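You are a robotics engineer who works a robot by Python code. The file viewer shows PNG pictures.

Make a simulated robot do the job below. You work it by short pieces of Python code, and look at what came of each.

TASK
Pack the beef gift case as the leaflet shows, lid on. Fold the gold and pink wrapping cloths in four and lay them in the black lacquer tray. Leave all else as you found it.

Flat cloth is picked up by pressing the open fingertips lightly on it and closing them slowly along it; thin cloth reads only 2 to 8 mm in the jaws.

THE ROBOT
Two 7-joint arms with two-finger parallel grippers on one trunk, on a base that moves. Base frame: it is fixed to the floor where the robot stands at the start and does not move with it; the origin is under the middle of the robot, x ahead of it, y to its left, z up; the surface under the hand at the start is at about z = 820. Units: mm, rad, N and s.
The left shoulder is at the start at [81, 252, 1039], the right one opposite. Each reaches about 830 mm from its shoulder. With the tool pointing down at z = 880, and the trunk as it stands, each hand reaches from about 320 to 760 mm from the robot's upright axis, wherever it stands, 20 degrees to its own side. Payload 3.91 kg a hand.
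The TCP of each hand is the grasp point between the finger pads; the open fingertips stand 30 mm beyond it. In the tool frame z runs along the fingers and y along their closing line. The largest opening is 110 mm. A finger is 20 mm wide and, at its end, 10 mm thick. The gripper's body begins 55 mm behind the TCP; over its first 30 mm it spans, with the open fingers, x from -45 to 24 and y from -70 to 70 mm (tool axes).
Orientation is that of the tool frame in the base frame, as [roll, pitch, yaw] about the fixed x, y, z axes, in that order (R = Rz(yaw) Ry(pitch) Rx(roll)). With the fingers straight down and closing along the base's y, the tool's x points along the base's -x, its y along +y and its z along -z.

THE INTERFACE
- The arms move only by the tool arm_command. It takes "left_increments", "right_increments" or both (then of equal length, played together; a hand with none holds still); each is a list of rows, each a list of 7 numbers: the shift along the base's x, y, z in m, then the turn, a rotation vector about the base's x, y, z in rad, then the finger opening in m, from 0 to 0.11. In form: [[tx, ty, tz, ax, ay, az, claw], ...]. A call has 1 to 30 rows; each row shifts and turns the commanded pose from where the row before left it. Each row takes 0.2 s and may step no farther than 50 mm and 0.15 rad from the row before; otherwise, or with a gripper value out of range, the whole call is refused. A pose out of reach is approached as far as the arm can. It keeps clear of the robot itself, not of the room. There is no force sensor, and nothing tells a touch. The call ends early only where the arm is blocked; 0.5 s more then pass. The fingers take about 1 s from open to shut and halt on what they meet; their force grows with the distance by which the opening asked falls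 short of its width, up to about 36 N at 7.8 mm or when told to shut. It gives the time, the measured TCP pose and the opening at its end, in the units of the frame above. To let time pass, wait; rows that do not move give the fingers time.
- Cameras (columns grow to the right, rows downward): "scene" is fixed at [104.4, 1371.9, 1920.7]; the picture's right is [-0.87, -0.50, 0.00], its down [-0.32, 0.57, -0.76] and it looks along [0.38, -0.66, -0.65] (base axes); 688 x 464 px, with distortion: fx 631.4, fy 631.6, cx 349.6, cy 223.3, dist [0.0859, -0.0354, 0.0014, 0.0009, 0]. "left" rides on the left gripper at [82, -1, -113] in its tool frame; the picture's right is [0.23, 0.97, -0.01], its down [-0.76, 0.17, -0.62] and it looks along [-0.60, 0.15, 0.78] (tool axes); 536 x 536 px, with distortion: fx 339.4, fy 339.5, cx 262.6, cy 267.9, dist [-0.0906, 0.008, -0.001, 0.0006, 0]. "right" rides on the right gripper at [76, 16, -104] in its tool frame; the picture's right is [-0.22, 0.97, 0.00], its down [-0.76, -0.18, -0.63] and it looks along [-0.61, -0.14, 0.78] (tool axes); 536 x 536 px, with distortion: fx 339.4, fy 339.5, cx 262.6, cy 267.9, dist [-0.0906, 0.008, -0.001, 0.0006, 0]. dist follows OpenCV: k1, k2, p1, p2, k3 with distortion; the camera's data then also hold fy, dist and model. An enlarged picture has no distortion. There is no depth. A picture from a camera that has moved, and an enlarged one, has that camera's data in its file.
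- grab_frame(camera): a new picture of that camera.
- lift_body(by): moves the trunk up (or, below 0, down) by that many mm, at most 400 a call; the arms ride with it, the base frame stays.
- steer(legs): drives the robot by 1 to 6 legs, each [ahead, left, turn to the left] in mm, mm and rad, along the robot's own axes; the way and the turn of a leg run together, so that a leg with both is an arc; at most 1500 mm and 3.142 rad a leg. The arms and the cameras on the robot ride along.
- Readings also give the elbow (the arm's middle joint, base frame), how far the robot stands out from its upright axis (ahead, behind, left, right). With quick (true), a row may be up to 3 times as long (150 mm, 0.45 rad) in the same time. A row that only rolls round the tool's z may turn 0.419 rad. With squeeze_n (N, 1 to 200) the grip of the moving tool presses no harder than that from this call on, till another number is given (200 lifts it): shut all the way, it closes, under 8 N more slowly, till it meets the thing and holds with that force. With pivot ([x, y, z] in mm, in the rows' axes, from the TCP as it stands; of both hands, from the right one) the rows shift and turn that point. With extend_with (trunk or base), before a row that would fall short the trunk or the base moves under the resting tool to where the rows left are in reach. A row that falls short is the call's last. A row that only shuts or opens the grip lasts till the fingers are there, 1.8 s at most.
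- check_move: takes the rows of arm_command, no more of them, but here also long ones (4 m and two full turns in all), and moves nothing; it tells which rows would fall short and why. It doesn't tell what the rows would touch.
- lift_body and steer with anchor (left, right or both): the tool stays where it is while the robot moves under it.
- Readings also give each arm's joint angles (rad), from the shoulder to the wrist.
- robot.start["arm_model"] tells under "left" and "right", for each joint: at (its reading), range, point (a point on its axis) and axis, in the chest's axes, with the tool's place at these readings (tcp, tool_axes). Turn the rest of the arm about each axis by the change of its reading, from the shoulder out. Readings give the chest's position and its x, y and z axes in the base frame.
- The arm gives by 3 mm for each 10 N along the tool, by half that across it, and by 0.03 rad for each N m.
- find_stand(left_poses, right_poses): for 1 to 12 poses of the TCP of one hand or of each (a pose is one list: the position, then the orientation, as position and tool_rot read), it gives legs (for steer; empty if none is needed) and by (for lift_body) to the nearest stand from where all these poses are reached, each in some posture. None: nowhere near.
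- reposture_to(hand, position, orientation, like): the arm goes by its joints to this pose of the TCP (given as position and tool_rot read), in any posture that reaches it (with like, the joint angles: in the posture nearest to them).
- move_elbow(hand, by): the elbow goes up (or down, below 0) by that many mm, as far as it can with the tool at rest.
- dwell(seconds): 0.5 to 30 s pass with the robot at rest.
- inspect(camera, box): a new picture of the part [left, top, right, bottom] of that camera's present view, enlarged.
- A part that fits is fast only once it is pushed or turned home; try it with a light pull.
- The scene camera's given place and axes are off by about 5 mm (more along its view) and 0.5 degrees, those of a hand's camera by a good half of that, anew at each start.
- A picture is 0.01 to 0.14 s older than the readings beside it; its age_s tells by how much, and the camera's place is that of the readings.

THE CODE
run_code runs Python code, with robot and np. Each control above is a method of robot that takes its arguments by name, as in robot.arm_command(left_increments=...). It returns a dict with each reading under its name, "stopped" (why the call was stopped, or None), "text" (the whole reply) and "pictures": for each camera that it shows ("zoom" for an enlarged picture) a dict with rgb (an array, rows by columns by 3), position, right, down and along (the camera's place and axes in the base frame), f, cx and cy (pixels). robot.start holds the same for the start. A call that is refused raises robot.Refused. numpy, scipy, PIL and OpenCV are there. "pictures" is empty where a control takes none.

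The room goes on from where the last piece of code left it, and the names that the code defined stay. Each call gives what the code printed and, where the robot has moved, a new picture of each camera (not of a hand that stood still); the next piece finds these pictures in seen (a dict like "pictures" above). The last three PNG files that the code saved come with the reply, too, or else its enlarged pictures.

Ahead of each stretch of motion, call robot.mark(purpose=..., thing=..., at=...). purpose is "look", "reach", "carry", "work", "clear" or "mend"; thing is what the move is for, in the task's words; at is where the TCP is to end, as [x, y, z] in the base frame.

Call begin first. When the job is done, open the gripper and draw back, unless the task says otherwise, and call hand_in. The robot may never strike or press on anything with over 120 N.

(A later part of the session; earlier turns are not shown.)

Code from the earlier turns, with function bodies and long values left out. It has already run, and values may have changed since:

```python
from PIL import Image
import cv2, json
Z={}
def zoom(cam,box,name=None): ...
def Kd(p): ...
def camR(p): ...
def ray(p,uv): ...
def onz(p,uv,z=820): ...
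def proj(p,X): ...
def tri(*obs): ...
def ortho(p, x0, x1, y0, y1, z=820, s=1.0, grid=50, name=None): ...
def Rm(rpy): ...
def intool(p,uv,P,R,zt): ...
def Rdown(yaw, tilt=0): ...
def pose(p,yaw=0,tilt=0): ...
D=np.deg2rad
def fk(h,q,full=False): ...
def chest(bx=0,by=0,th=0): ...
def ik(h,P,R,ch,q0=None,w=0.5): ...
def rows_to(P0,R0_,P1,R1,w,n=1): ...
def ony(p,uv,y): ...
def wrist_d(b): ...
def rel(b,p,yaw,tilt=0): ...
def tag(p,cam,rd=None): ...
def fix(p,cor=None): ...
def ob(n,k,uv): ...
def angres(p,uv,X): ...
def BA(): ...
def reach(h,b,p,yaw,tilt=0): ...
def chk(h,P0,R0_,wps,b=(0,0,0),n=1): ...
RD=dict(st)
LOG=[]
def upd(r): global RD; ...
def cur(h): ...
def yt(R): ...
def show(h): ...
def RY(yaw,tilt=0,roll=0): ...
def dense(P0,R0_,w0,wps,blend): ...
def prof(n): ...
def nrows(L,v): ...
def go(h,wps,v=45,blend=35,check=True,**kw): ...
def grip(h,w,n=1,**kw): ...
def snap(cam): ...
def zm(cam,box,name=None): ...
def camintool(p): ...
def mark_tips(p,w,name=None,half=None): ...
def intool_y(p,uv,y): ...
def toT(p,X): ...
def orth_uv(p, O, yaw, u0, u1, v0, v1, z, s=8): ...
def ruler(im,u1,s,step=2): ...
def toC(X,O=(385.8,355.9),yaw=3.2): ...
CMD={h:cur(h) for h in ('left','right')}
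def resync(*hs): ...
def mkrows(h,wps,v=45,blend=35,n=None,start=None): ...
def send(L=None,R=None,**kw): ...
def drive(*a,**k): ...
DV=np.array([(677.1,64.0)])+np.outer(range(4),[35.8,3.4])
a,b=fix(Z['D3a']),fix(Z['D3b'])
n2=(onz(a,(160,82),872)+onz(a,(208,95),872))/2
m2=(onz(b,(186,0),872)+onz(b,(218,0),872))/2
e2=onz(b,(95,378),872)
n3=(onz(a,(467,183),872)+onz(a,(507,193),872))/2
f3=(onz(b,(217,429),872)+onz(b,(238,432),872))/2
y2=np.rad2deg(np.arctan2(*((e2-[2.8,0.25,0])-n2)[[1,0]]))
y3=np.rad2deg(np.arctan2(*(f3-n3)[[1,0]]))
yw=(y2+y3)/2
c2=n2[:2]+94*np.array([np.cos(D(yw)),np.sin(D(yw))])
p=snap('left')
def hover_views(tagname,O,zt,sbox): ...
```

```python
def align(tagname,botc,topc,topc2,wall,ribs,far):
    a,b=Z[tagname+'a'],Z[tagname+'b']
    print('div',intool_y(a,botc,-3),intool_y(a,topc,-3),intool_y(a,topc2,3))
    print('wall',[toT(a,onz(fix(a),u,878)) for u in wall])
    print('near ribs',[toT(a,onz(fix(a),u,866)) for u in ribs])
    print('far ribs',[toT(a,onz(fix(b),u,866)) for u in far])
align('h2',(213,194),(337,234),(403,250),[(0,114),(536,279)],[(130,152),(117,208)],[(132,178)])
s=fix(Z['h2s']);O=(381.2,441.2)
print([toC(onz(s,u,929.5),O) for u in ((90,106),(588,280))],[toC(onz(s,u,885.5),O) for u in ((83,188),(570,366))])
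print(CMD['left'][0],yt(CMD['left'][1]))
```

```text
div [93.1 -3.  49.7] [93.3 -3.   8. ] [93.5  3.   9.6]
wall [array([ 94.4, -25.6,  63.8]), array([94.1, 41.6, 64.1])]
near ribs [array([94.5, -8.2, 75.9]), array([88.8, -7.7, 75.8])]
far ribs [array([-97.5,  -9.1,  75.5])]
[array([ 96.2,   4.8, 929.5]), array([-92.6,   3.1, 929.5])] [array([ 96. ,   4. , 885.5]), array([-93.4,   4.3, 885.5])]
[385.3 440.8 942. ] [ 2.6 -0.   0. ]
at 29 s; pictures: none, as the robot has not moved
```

```python
go('left',[([385.8,439.9,932],RY(2.6)),([385.8,439.9,884],None)],v=12,blend=3)
if cur('left')[0][2]<886:
    robot.mark(purpose='work',thing='second divider',at=[386,440,879])
    go('left',[([385.8,439.9,869.5],None)],v=6)
    zc=cur('left')[0][2];zm('scene',[385,270,470,327],'h2s2')
    go('left',[([385.8,439.9,zc],None)],v=6)
    send(L=[[0,0,0.0,0,0,0,0.0],[0,0,0.002,0,0,0,0.0],[0,0,0.0015,0,0,0,0.0]],squeeze_n=3);show('left')
zm('scene',[385,270,470,327],'h2s3');
```

```text
left [386.7 440.  884.7] yaw/tilt/roll [ 2.6 -0.   0. ] w 4.8 q [-0.89, 0.55, 1.69, 2.16, 1.6, -1.75, 0.17] t 30.7
left [386.4 440.  879.2] yaw/tilt/roll [2.7 0.1 0.3] w 4.8 q [-0.89, 0.54, 1.67, 2.16, 1.58, -1.74, 0.17] t 31.8
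left [386.8 440.1 879.5] yaw/tilt/roll [2.7 0.1 0.1] w 4.8 q [-0.89, 0.54, 1.68, 2.16, 1.59, -1.74, 0.17] t 32.7
left [386.6 440.1 882.6] yaw/tilt/roll [ 2.6 -0.1  0.2] w 5.6 q [-0.89, 0.54, 1.68, 2.16, 1.59, -1.75, 0.17] t 33.6
at 34 s; pictures: scene, left, 230_zoom.png, 234_zoom.png
```

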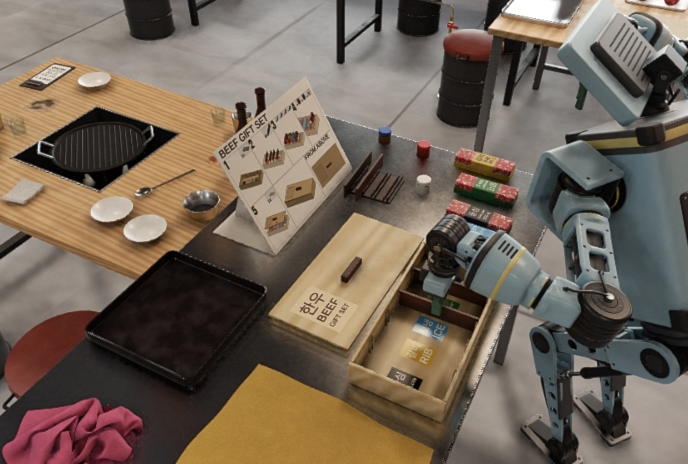

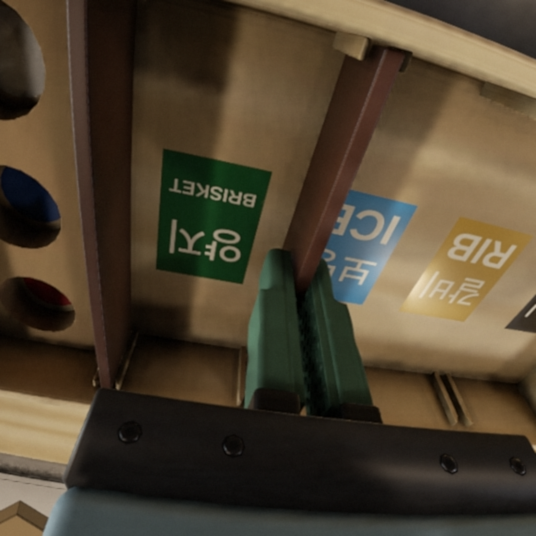

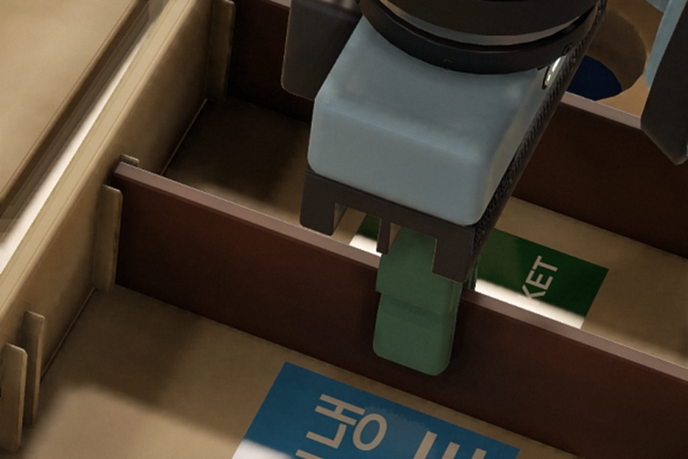

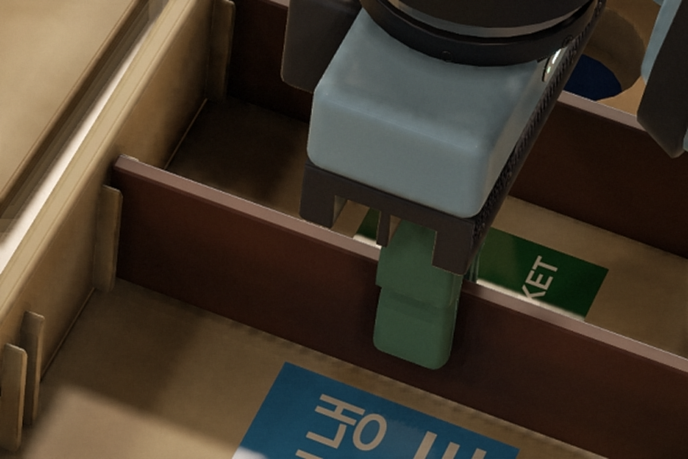

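```python
go('left',[([385.8,439.9,877.5],None)],v=6)
robot.mark(purpose='clear',thing='second divider',at=[386,440,930])
grip('left',16,squeeze_n=200)
c3=[749.0,69.3]
robot.mark(purpose='reach',thing='third divider',at=[*c3,882])
go('left',[([385.8,439.9,950],None,20),([*c3,950],RY(-85.1),22),([*c3,882],None,22)],blend=30)
G3=snap('left')
grip('left',0)
robot.mark(purpose='carry',thing='third divider',at=[383,506,879])
go('left',[([*c3,965],None,0),([382.8,506.0,965],RY(2.6)),([382.8,506.0,940],None)],blend=30)
hover_views('h3',(377.6,507.6),927.5,[375,275,489,351])
```

```text
left [386.6 439.8 879.3] yaw/tilt/roll [ 2.6 -0.1  0.3] w 5.9 q [-0.89, 0.54, 1.67, 2.16, 1.58, -1.74, 0.17] t 34.1
left [386.2 441.  878.2] yaw/tilt/roll [ 2.7 -0.   0.3] w 15.7 q [-0.89, 0.54, 1.67, 2.16, 1.58, -1.74, 0.17] t 34.7
left [750.1  69.8 882.2] yaw/tilt/roll [-84.8   0.1   0.3] w 21.8 q [-0.83, 2.09, 1.43, 1.27, 1.64, -1.58, -0.7] t 38.6
left [750.1  70.  882.1] yaw/tilt/roll [-84.8   0.1   0.3] w 4.8 q [-0.83, 2.09, 1.43, 1.28, 1.64, -1.58, -0.7] t 39.1
left [383.2 507.5 940.1] yaw/tilt/roll [ 2.8 -0.   0.1] w 4.8 q [-0.91, 0.59, 1.86, 1.9, 1.62, -1.91, -0.04] t 42.9
at 43 s; pictures: scene, left, o3.png, o.png, o2.png
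```

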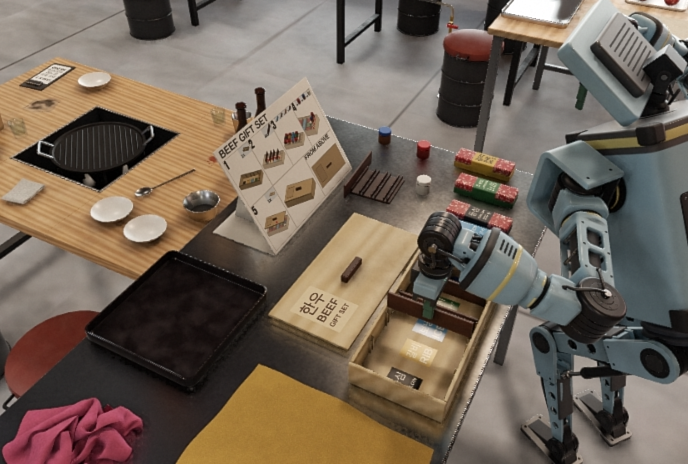

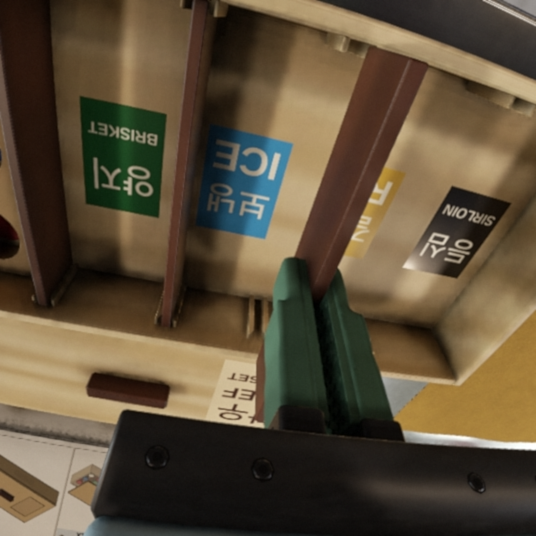

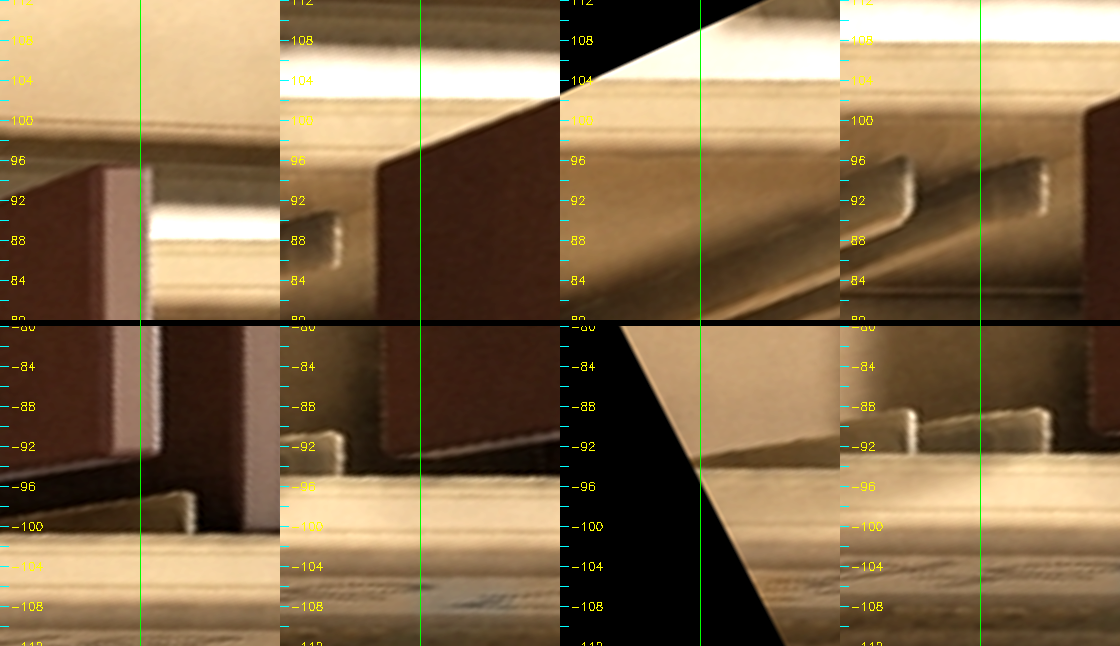

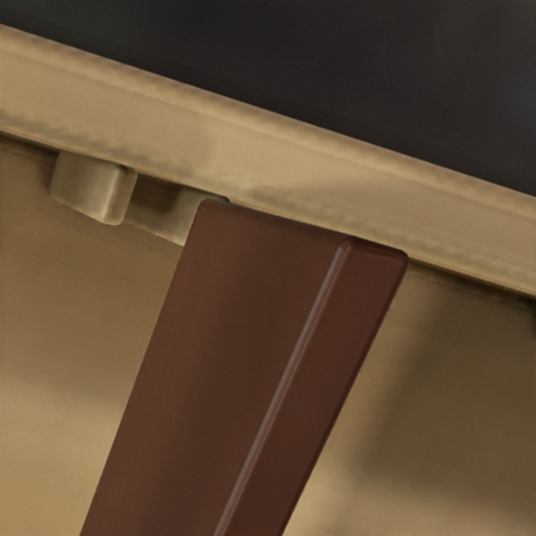

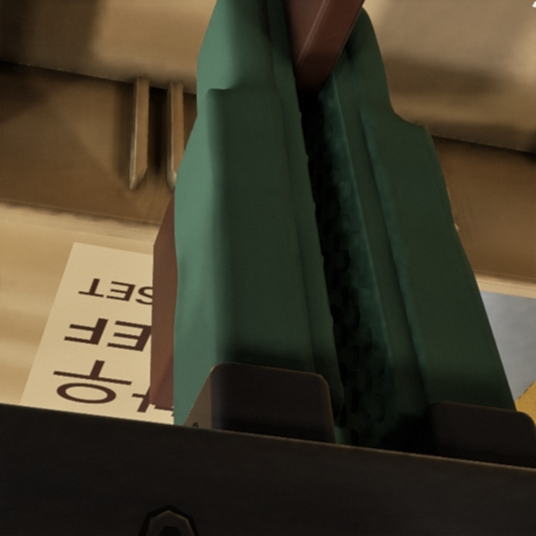

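```python
align('h3',(202,199),(345,240),(411,254),[(0,128),(536,296)],[(128,168),(116,223)],[(133,187)])
a,b=Z['h3a'],Z['h3b']
dy=(toT(a,onz(fix(a),(122,195),866))[1]+toT(a,onz(fix(b),(133,187),866))[1])/2+6.7;print('dy',dy);assert abs(dy)<3
ty=cur('left')[0][1]+dy-0.2
go('left',[([382.6,ty,931],RY(2.6)),([382.6,ty,884],None)],v=13,blend=3)
assert cur('left')[0][2]<886
robot.mark(purpose='work',thing='third divider',at=[383,ty,879])
go('left',[([382.6,ty,875],None)],v=6)
zm('scene',[375,290,460,347],'h3s2')
assert cur('left')[0][2]<881.5
robot.mark(purpose='clear',thing='third divider',at=[383,ty,930])
go('left',[([382.6,ty,880],None,16)],v=10)
c4=[784.6,72.4]
robot.mark(purpose='reach',thing='fourth divider',at=[*c4,882])
go('left',[([382.6,ty,950],None,20),([*c4,945],RY(-85.1),22),([*c4,882],None,22)],blend=30)
G4=snap('left')
grip('left',0)
robot.mark(purpose='carry',thing='fourth divider',at=[378,590,879])
go('left',[([*c4,945],None,0),([700,150,965],RY(-65)),([378.4,ty+84.4,965],RY(2.6)),([378.4,ty+84.4,940],None)],blend=30)
hover_views('h4',(373,592.1),927.5,[360,300,474,376])
```

```text
div [92.7 -3.  51.2] [92.9 -3.   8.7] [93.2  3.  10.3]
wall [array([ 93.5, -24.4,  62.1]), array([93. , 42.4, 62.2])]
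near ribs [array([93.4, -6.8, 74.1]), array([87.9, -6.1, 74.1])]
far ribs [array([-99.7,  -8.1,  74.1])]
dy -0.5626498408188736
left [384.  506.7 884.1] yaw/tilt/roll [ 2.7  0.1 -0.2] w 4.8 q [-0.84, 0.56, 1.7, 1.93, 1.53, -1.8, -0.05] t 44.6
left [383.6 506.5 880.2] yaw/tilt/roll [ 2.7 -0.   0. ] w 4.8 q [-0.83, 0.56, 1.68, 1.93, 1.52, -1.8, -0.05] t 45.3
left [383.3 507.6 879.9] yaw/tilt/roll [ 2.7 -0.   0. ] w 15.7 q [-0.83, 0.55, 1.69, 1.94, 1.52, -1.8, -0.05] t 46.0
left [785.8  73.7 881.8] yaw/tilt/roll [-85.   -0.1  -0.1] w 21.8 q [-0.89, 2.19, 1.49, 1.03, 1.62, -1.6, -0.84] t 50.1
left [785.6  73.7 881.6] yaw/tilt/roll [-85.   -0.1  -0.1] w 4.8 q [-0.89, 2.19, 1.49, 1.03, 1.62, -1.6, -0.84] t 50.6
left [378.7 593.3 939.6] yaw/tilt/roll [ 2.7 -0.1  0.2] w 4.8 q [-0.89, 0.67, 1.87, 1.56, 1.48, -1.93, -0.32] t 54.8
at 55 s; pictures: scene, left, o3.png, o.png, o2.png
```

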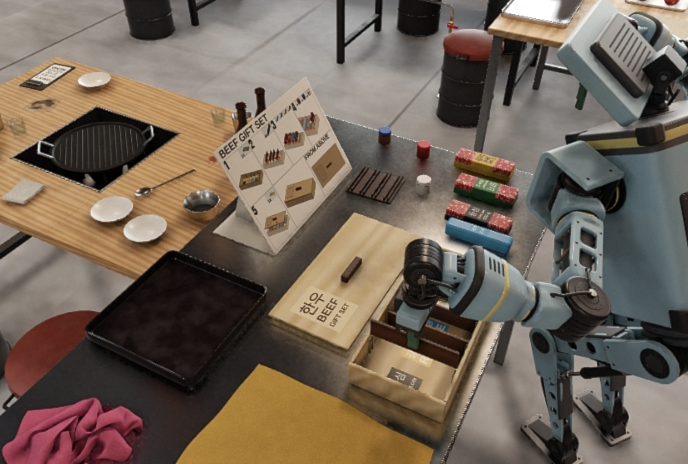

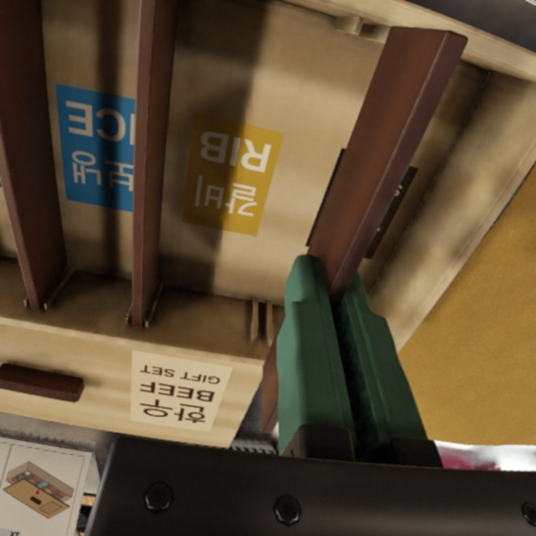

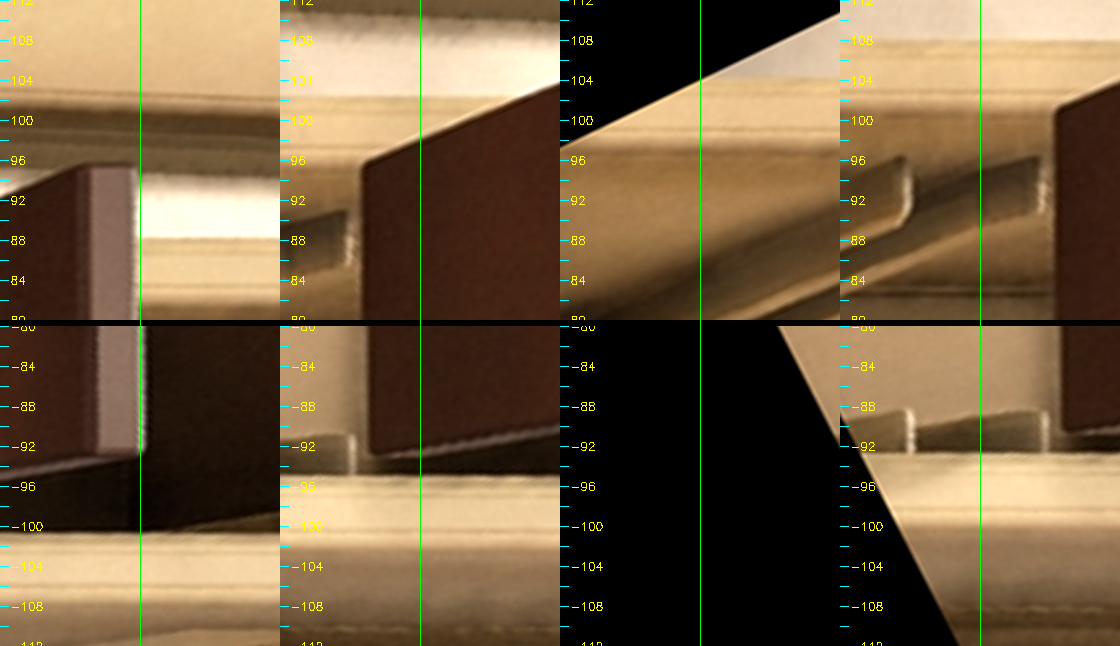

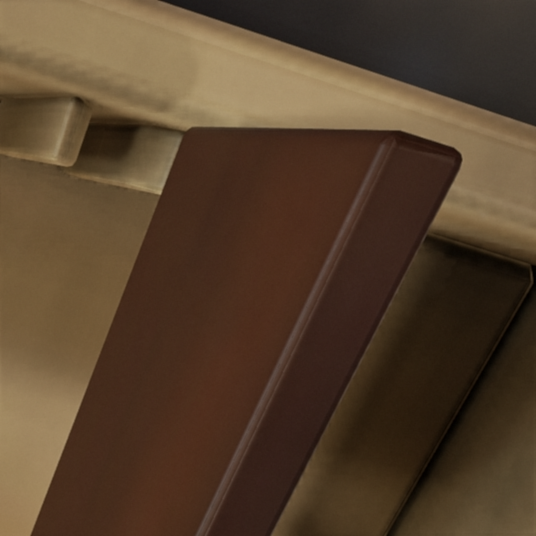

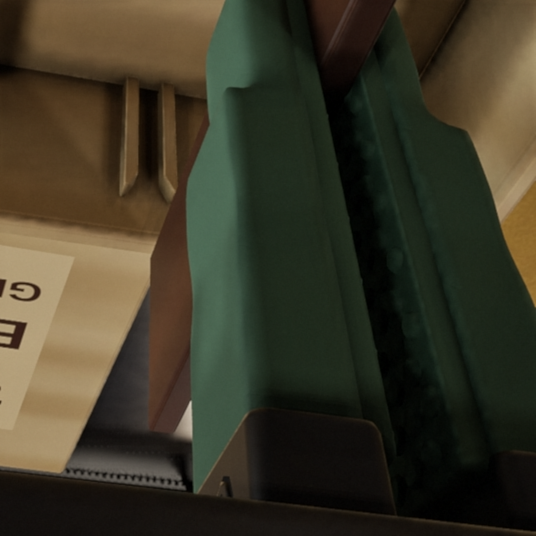

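```python
align('h4',(188,128),(393,131),(464,155),[(90,122),(536,266)],[(83,98),(66,165)],[(122,194),(171,200)])
a,b=Z['h4a'],Z['h4b']
dy=(toT(a,onz(fix(a),(75,131),866))[1]+toT(a,onz(fix(b),(122,194),866))[1])/2+6.7;print('dy',dy);assert abs(dy)<4
ty=cur('left')[0][1]+dy-0.3
go('left',[([378.0,ty,931],RY(2.6)),([378.0,ty,884],None)],v=13,blend=3)
assert cur('left')[0][2]<886
robot.mark(purpose='work',thing='fourth divider',at=[378,ty,879])
go('left',[([378.0,ty,875],None)],v=6)
assert cur('left')[0][2]<881.5
robot.mark(purpose='clear',thing='fourth divider',at=[378,ty,880])
go('left',[([378.0,ty,880],None,16)],v=10)
zm('scene',[345,235,515,400],'cs');zm('scene',[435,140,535,262],'pk3');
```

```text
div [90.8 -3.  50.2] [91.5 -3.   7.9] [91.5  3.   9.4]
wall [array([89.6, -9.6, 61.7]), array([89.1, 43.7, 61.9])]
near ribs [array([91.9, -8.4, 73.8]), array([85.8, -7.8, 73.7])]
far ribs [array([-101.9,   -9.4,   73.4]), array([-101.2,    4.3,   73.4])]
dy -2.0433017403923257
STOPPED stopped in row 7 (left hand): the arm was blocked; the commanded pose is now the measured one
t: 56.9
left_position: [380.1, 594.3, 900.0]
left_tool_rot: [3.128, 0.006, -3.086]
left_width: 5.0
left_joint angles: [-0.829, 0.637, 1.77, 1.6, 1.436, -1.854, -0.316]
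left_elbow: [113.9, 457.0, 1005.2]
right_position: [272.7, -367.8, 1028.8]
right_tool_rot: [3.136, -0.005, 2.573]
right_width: 110.0
right_joint angles: [2.262, 0.579, -1.1, 2.014, -1.234, 1.995, -1.607]
right_elbow: [92.0, -579.0, 1081.8]
left joints allow a turn about the tool's z of: [2.618, -3.316]
trunk travel left (down, up): [-299.0, 215.0]
robot x, y, heading: [1.9, -29.7, -0.569]
stands out: [460.0, 320.0, 790.0, 480.0]
chest position: [55.0, -66.2, 1049.0]
chest axes: [[0.7022, -0.4469, -0.5543], [0.5367, 0.8438, -0.0005], [0.4679, -0.2972, 0.8323]]
stopped in row 7 (left hand): the arm was blocked; the commanded pose is now the measured one
left [380.1 594.3 900. ] yaw/tilt/roll [3.2 0.3 0.8] w 5.0 q [-0.83, 0.64, 1.77, 1.6, 1.44, -1.85, -0.32] t 56.9
Traceback (most recent call last):
  File "code48", line 7, in <module>
    assert cur('left')[0][2]<886
           ^^^^^^^^^^^^^^^^^^^^^
AssertionError
at 57 s; pictures: scene, left
```

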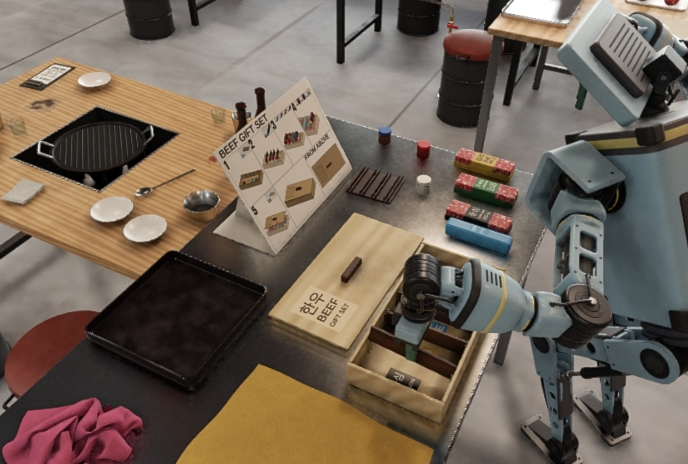

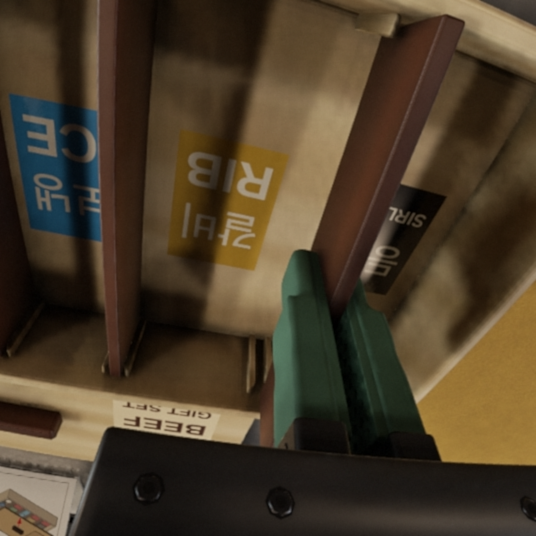

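```python
p=snap('left');print(camintool(p))
zm('left',[345,0,485,140],'h4c');zm('scene',[345,300,475,400],'h4s2');zm('left',[200,290,360,450],'h4d');
```

```text
(array([ 85.3, -40.9, -83.9]), array([-38.1,  -0.4,  77. ]))
at 57 s; pictures: 272_zoom.png, 273_zoom.png, 274_zoom.png
```

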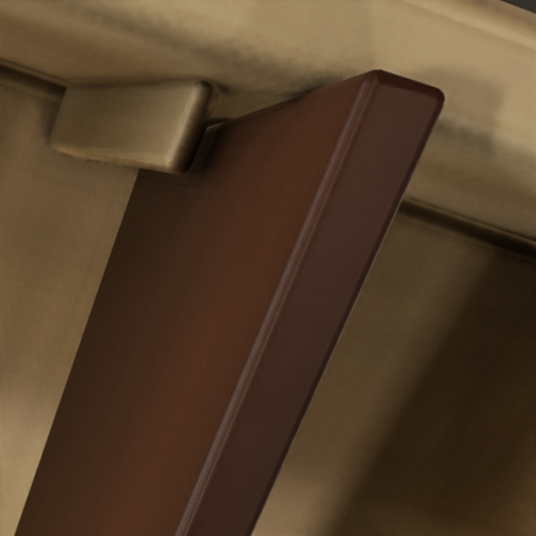

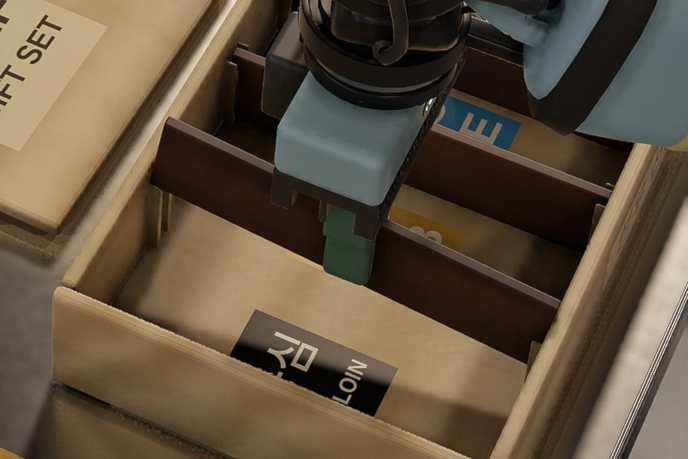

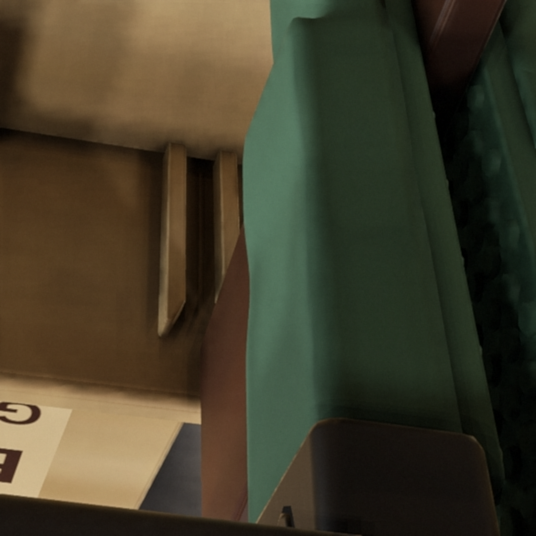

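```python
s=fix(Z['h4s2']);O=(373,592.1)
cc=fix(Z['case_c'])
print('sirloin label before',[toC(onz(cc,u,826),O) for u in ((317,99),(504,176))],'now',[toC(onz(s,u,826),O) for u in ((255,309),(398,368))])
def onplane(p,uv,P0,n):
    o,v=ray(p,uv);return o+v*((np.array(P0)-o)@n)/(v@n)
n=np.array([-np.sin(D(3.2)),np.cos(D(3.2)),0])
for v in (5,7): print([toC(onplane(s,u,np.r_[O,0]+v*n,n),O) for u in ((167,126),(151,183),(556,311),(528,364))])
a=Z['h4c'];print('div',intool_y(a,(374,70),-3),intool_y(a,(445,93),3),intool_y(a,(180,536),-3),intool_y(a,(14,536),-3),intool_y(a,(137,170),-3))
b=Z['h4d'];print('far',intool_y(b,(201,345),-3),'rib',toT(b,onz(fix(b),(162,334),866)),'near rib',[toT(a,onz(fix(a),u,866)) for u in ((210,85),(180,170))])
print(LOG[-6]['left_position'])
```

```text
sirloin label before [array([ 35.4,  17.1, 826. ]), array([-34.3,  17.1, 826. ])] now [array([ 37.6,  21.5, 826. ]), array([-32.3,  21.6, 826. ])]
[array([ 93.1,   5. , 906.3]), array([ 99.2,   5. , 862.7]), array([-93. ,   5. , 885.6]), array([-85.8,   5. , 842.6])]
[array([ 92.3,   7. , 908.8]), array([ 98.4,   7. , 865.4]), array([-93.4,   7. , 888.2]), array([-86.1,   7. , 845.3])]
div [93.1 -3.   9. ] [93.3  3.  10.8] [64.2 -3.   5.1] [51.  -3.  46.6] [85.8 -3.  52.1]
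far [-94.3  -3.   27. ] rib [-104.7   -8.4   34.5] near rib [array([92. , -5.1, 33.4]), array([86.2, -4.8, 33.4])]
[785.8, 73.7, 881.8]
at 57 s; pictures: none, as the robot has not moved
```

```python
robot.mark(purpose='mend',thing='fourth divider',at=[383,595,911])
go('left',[([383.2,594.6,911],RY(2.4,-6.0),0)],v=6)
hover_views('h5',(375,596.6),907,[360,300,474,376])
```

```text
left [382.4 594.6 913.7] yaw/tilt/roll [ 2.2 -5.4 -0.1] w 5.0 q [-0.89, 0.7, 1.78, 1.53, 1.46, -1.93, -0.33] t 58.7
at 59 s; pictures: scene, left, o3.png, o.png, o2.png
```

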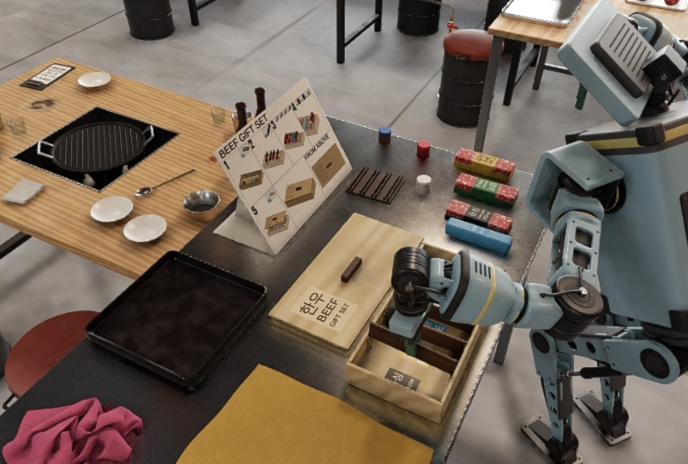

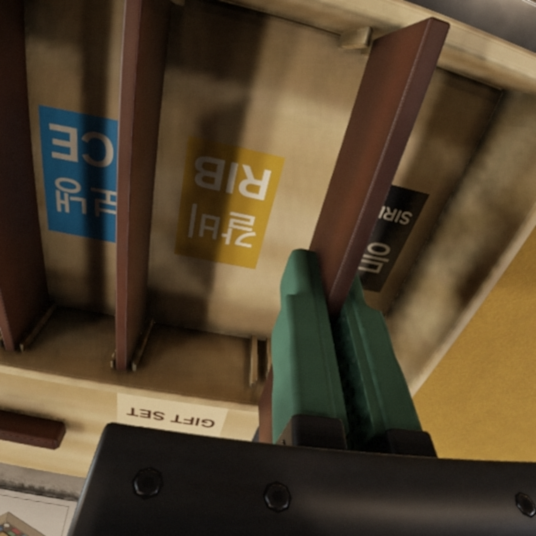

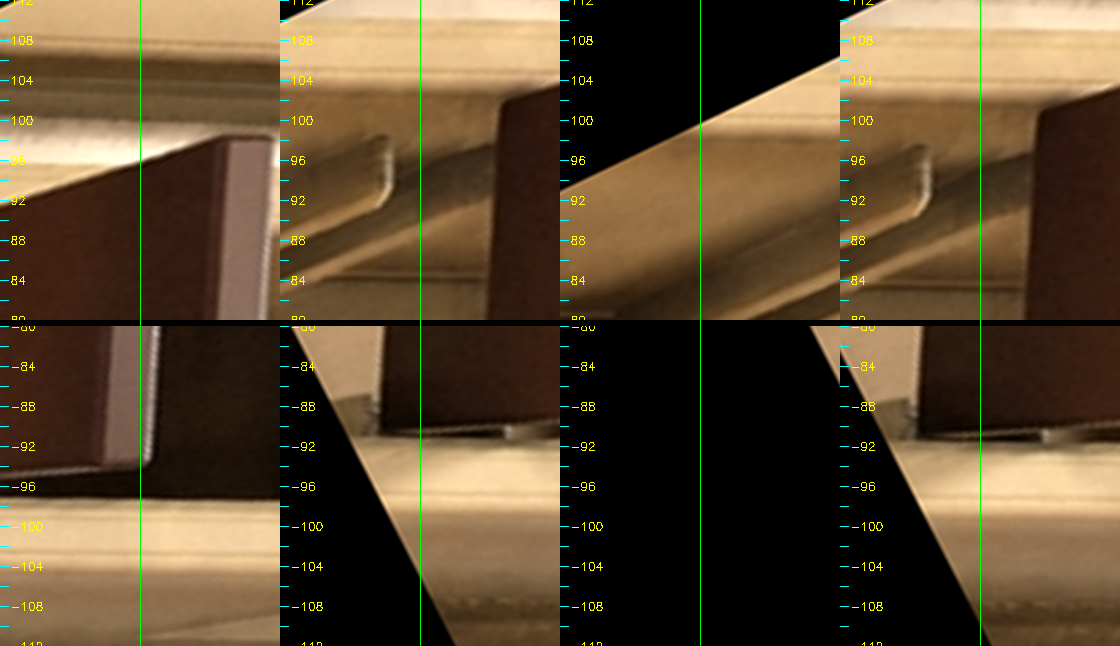

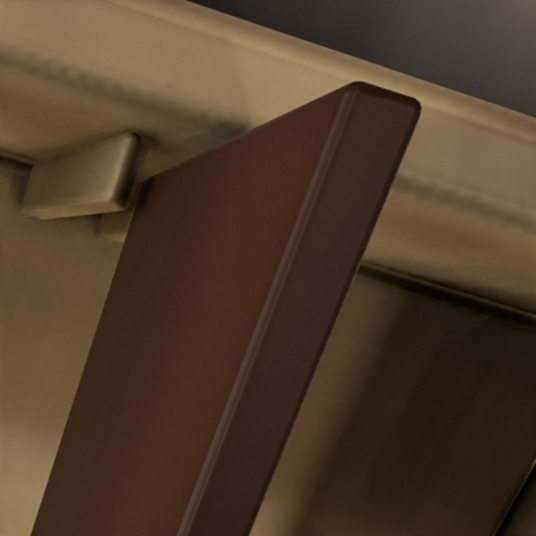

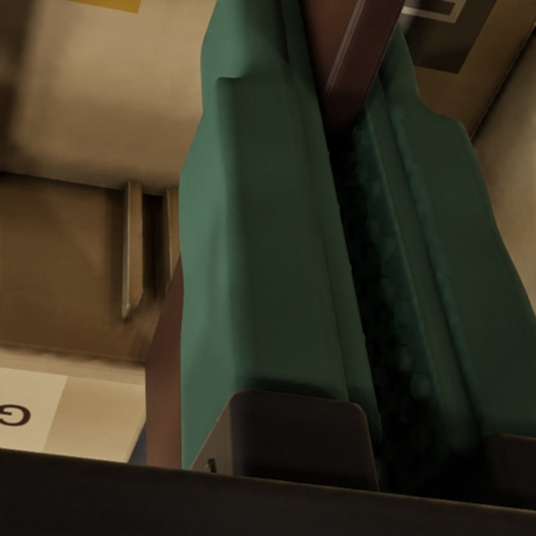

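```python
a,b=Z['h5a'],Z['h5b'];print(camintool(a),RD['left_elbow'])
print('div',intool_y(a,(357,81),-3),intool_y(a,(423,101),3),intool_y(a,(180,536),-3),intool_y(a,(33,536),-3),intool_y(a,(141,182),-3))
print('far',intool_y(b,(146,368),-3),'rib',toT(b,onz(fix(b),(125,318),866)),'near rib',[toT(a,onz(fix(a),u,866)) for u in ((137,135),(124,210))])
zm('scene',[345,300,475,400],'h5s2');zm('scene',[360,310,410,345],'h5s3');zm('scene',[430,340,480,380],'h5s4');
```

```text
(array([ 85.3, -40.2, -84.8]), array([-38. ,  -0.5,  77. ])) [133.0, 463.3, 1023.2]
div [92.4 -3.  13.9] [92.7  3.  16.1] [62.6 -3.   9. ] [49.8 -3.  49.2] [84.3 -3.  58. ]
far [-95.7  -3.   20.2] rib [-105.3   -6.5   38. ] near rib [array([87.8, -5.6, 56.2]), array([81.7, -4.3, 55.6])]
at 59 s; pictures: 282_zoom.png, 283_zoom.png, 284_zoom.png
```

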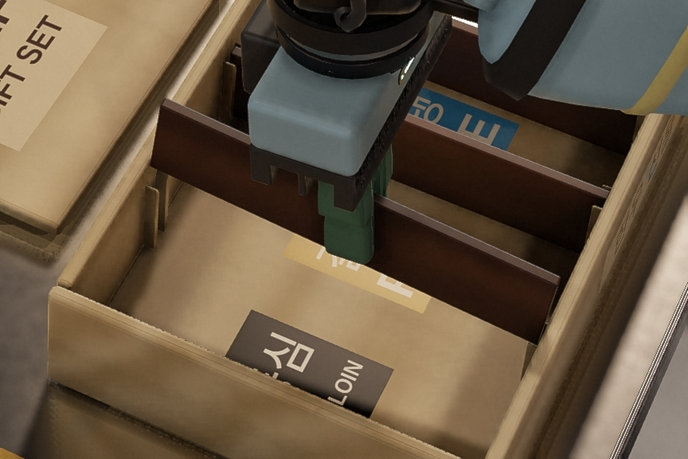

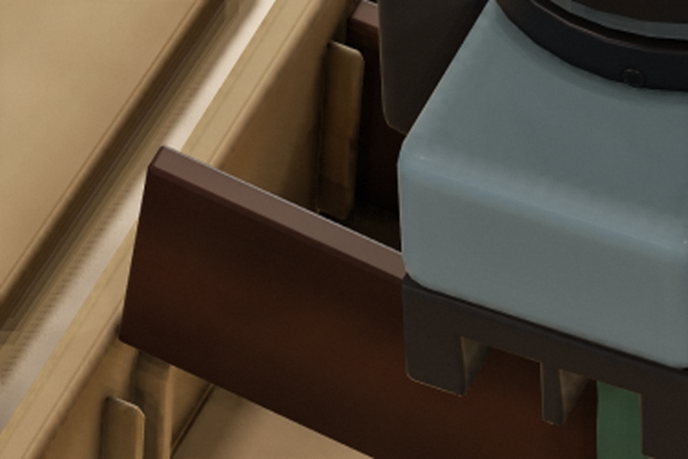

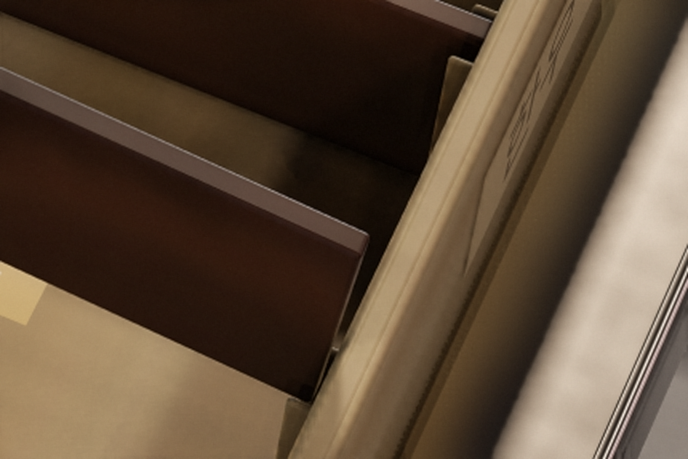

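```python
go('left',[([384.8,594.8,913],RY(2.6,-10.0),0)],v=6)
hover_views('h6',(375,596.6),914,[360,300,474,376])
```

```text
left [384.4 594.4 915.3] yaw/tilt/roll [ 2.5 -9.4 -0.1] w 5.0 q [-0.93, 0.74, 1.78, 1.5, 1.46, -1.97, -0.32] t 59.9
at 60 s; pictures: scene, left, o3.png, o.png, o2.png
```

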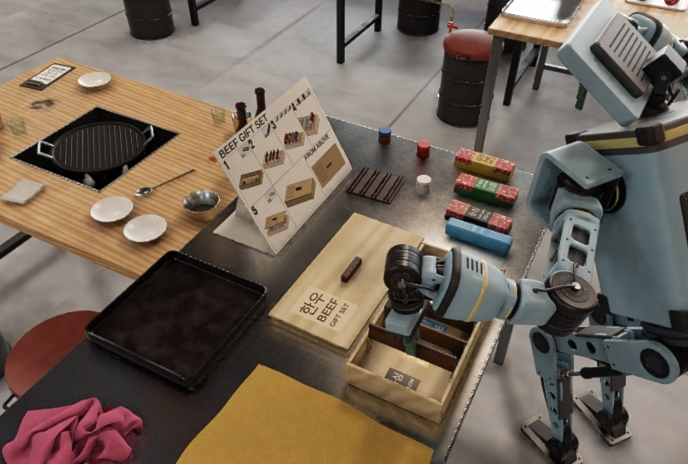

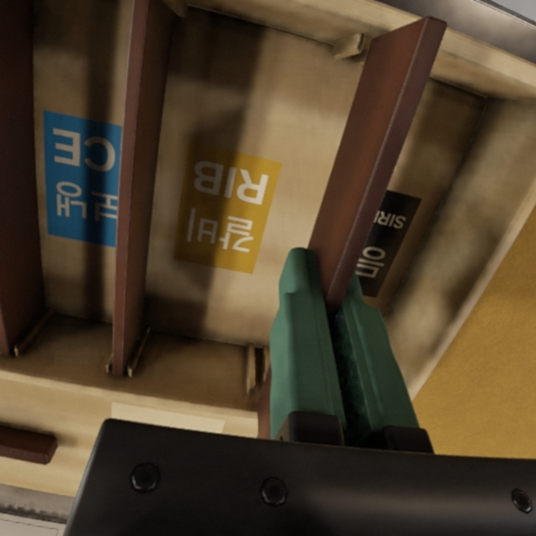

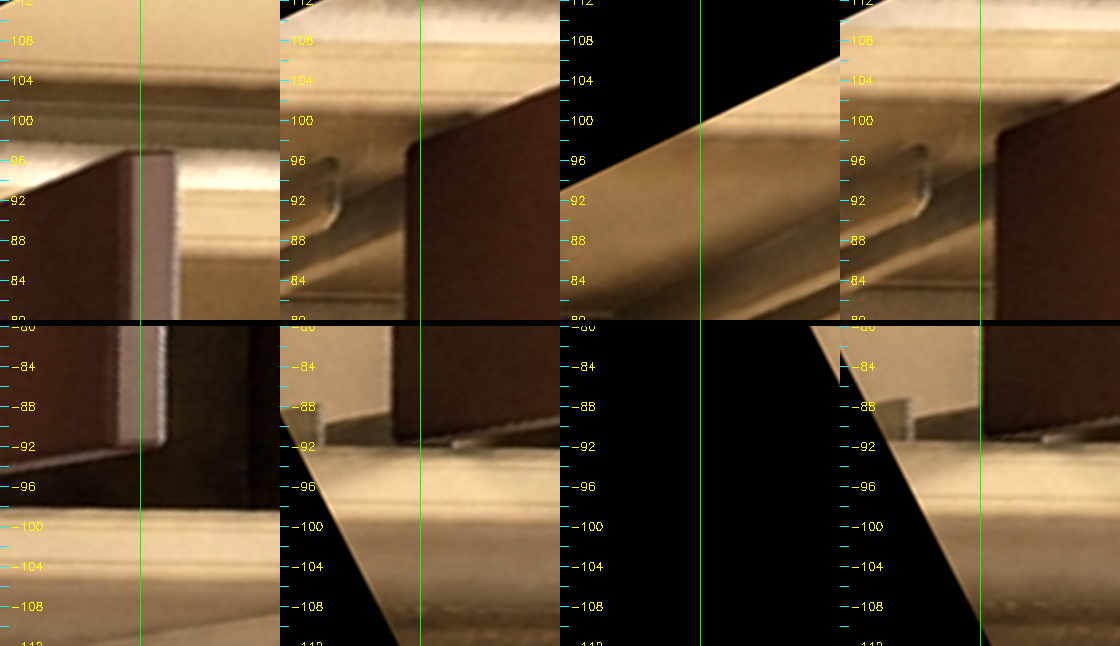

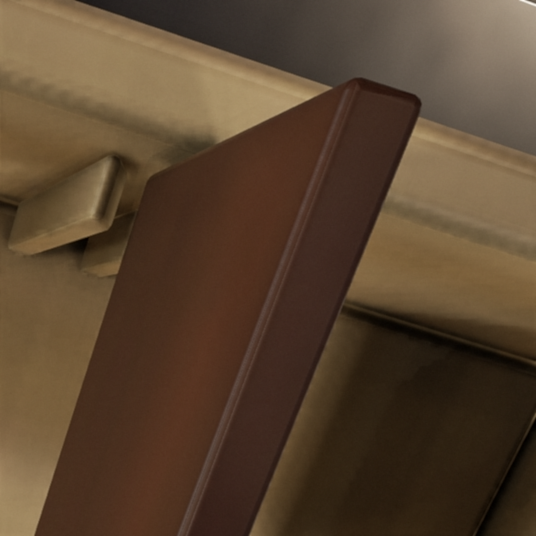

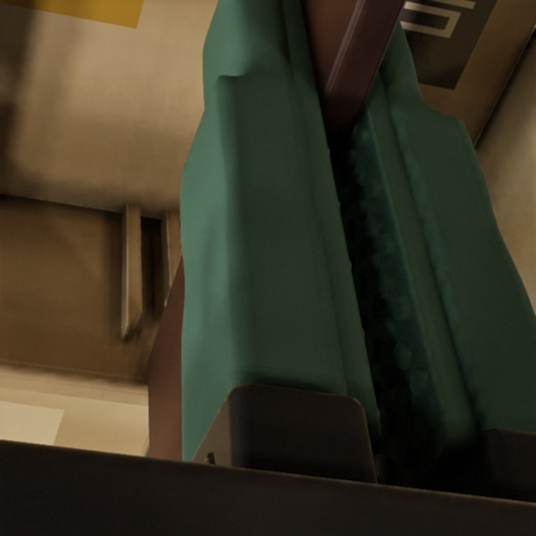

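```python
resync('left')
a,b=Z['h6a'],Z['h6b']
print('div',intool_y(a,(357,78),-3),intool_y(a,(425,99),3),intool_y(a,(147,180),-3),'far',intool_y(b,(148,372),-3))
print('near rib',[toT(a,onz(fix(a),u,866)) for u in ((120,157),(100,232))],'far rib',toT(b,onz(fix(b),(128,338),866)))
s=fix(Z['h6s']);zm('scene',[345,300,475,400],'h6s2');
```

```text
div [92.5 -3.  13.6] [92.7  3.  15.4] [84.4 -3.  56.4] far [-94.9  -3.   18.8]
near rib [array([85.7, -4.6, 64.2]), array([78.9, -4.3, 63. ])] far rib [-105.1   -6.    32.6]
at 60 s; pictures: 292_zoom.png
```

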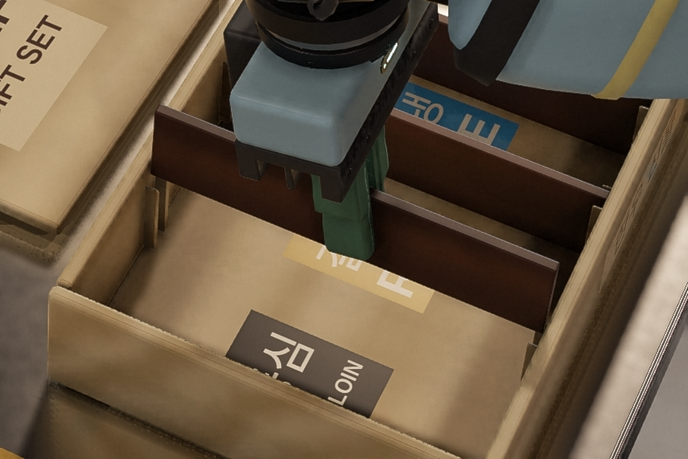

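```python
go('left',[([384.2,595.8,913.5],RY(2.1,-9.7)),([384.2,595.8,893],None)],v=6,blend=1)
z=zm('scene',[345,300,475,400],'h7s')
```

```text
left [384.  594.8 893.8] yaw/tilt/roll [ 2.  -9.6 -0.2] w 5.0 q [-0.9, 0.73, 1.72, 1.51, 1.44, -1.93, -0.33] t 61.2
at 61 s; pictures: scene, left, 295_zoom.png
```

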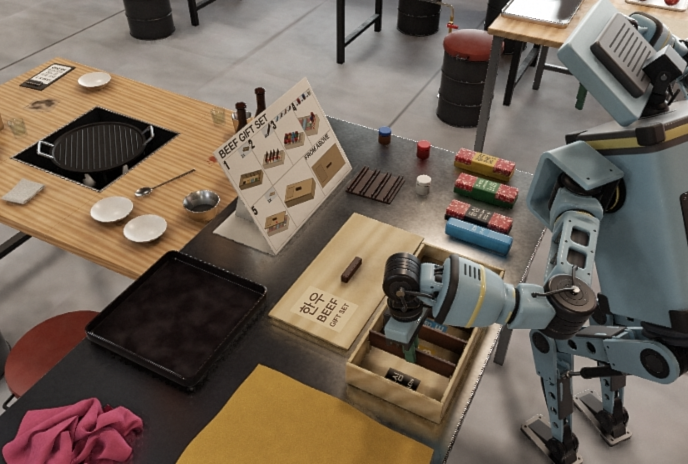

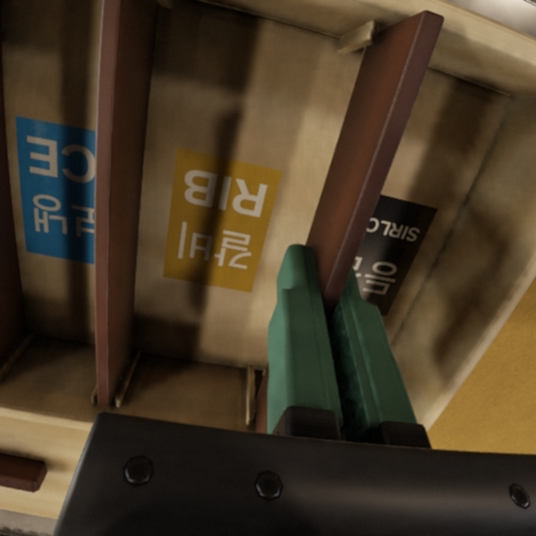

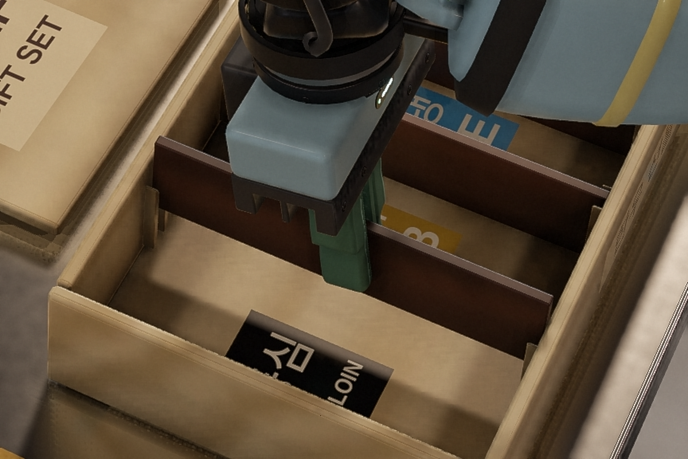

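```python
robot.mark(purpose='work',thing='fourth divider',at=[384,595,869])
go('left',[([384.1,595.6,865],None)],v=8)
robot.mark(purpose='clear',thing='fourth divider',at=[384,595,870])
go('left',[([384.1,595.6,cur('left')[0][2]],None,16)],v=10)
zm('scene',[345,300,475,400],'h8s');z=zm('scene',[435,140,535,262],'pk3');
ortho(fix(z),290,600,-210,200,859,2.4,20,'o.png');
Image.fromarray(Z['h8s']['rgb']).save('o2.png');Image.fromarray(z['rgb']).save('o3.png')
```

```text
left [384.2 594.4 869.3] yaw/tilt/roll [  2.1 -10.    0.2] w 5.0 q [-0.86, 0.72, 1.65, 1.52, 1.41, -1.88, -0.33] t 62.5
left [383.7 594.8 869.6] yaw/tilt/roll [  2.1 -10.    0.1] w 16.2 q [-0.87, 0.72, 1.65, 1.52, 1.41, -1.89, -0.32] t 63.2
at 63 s; pictures: scene, left, o.png, o2.png, o3.png
```

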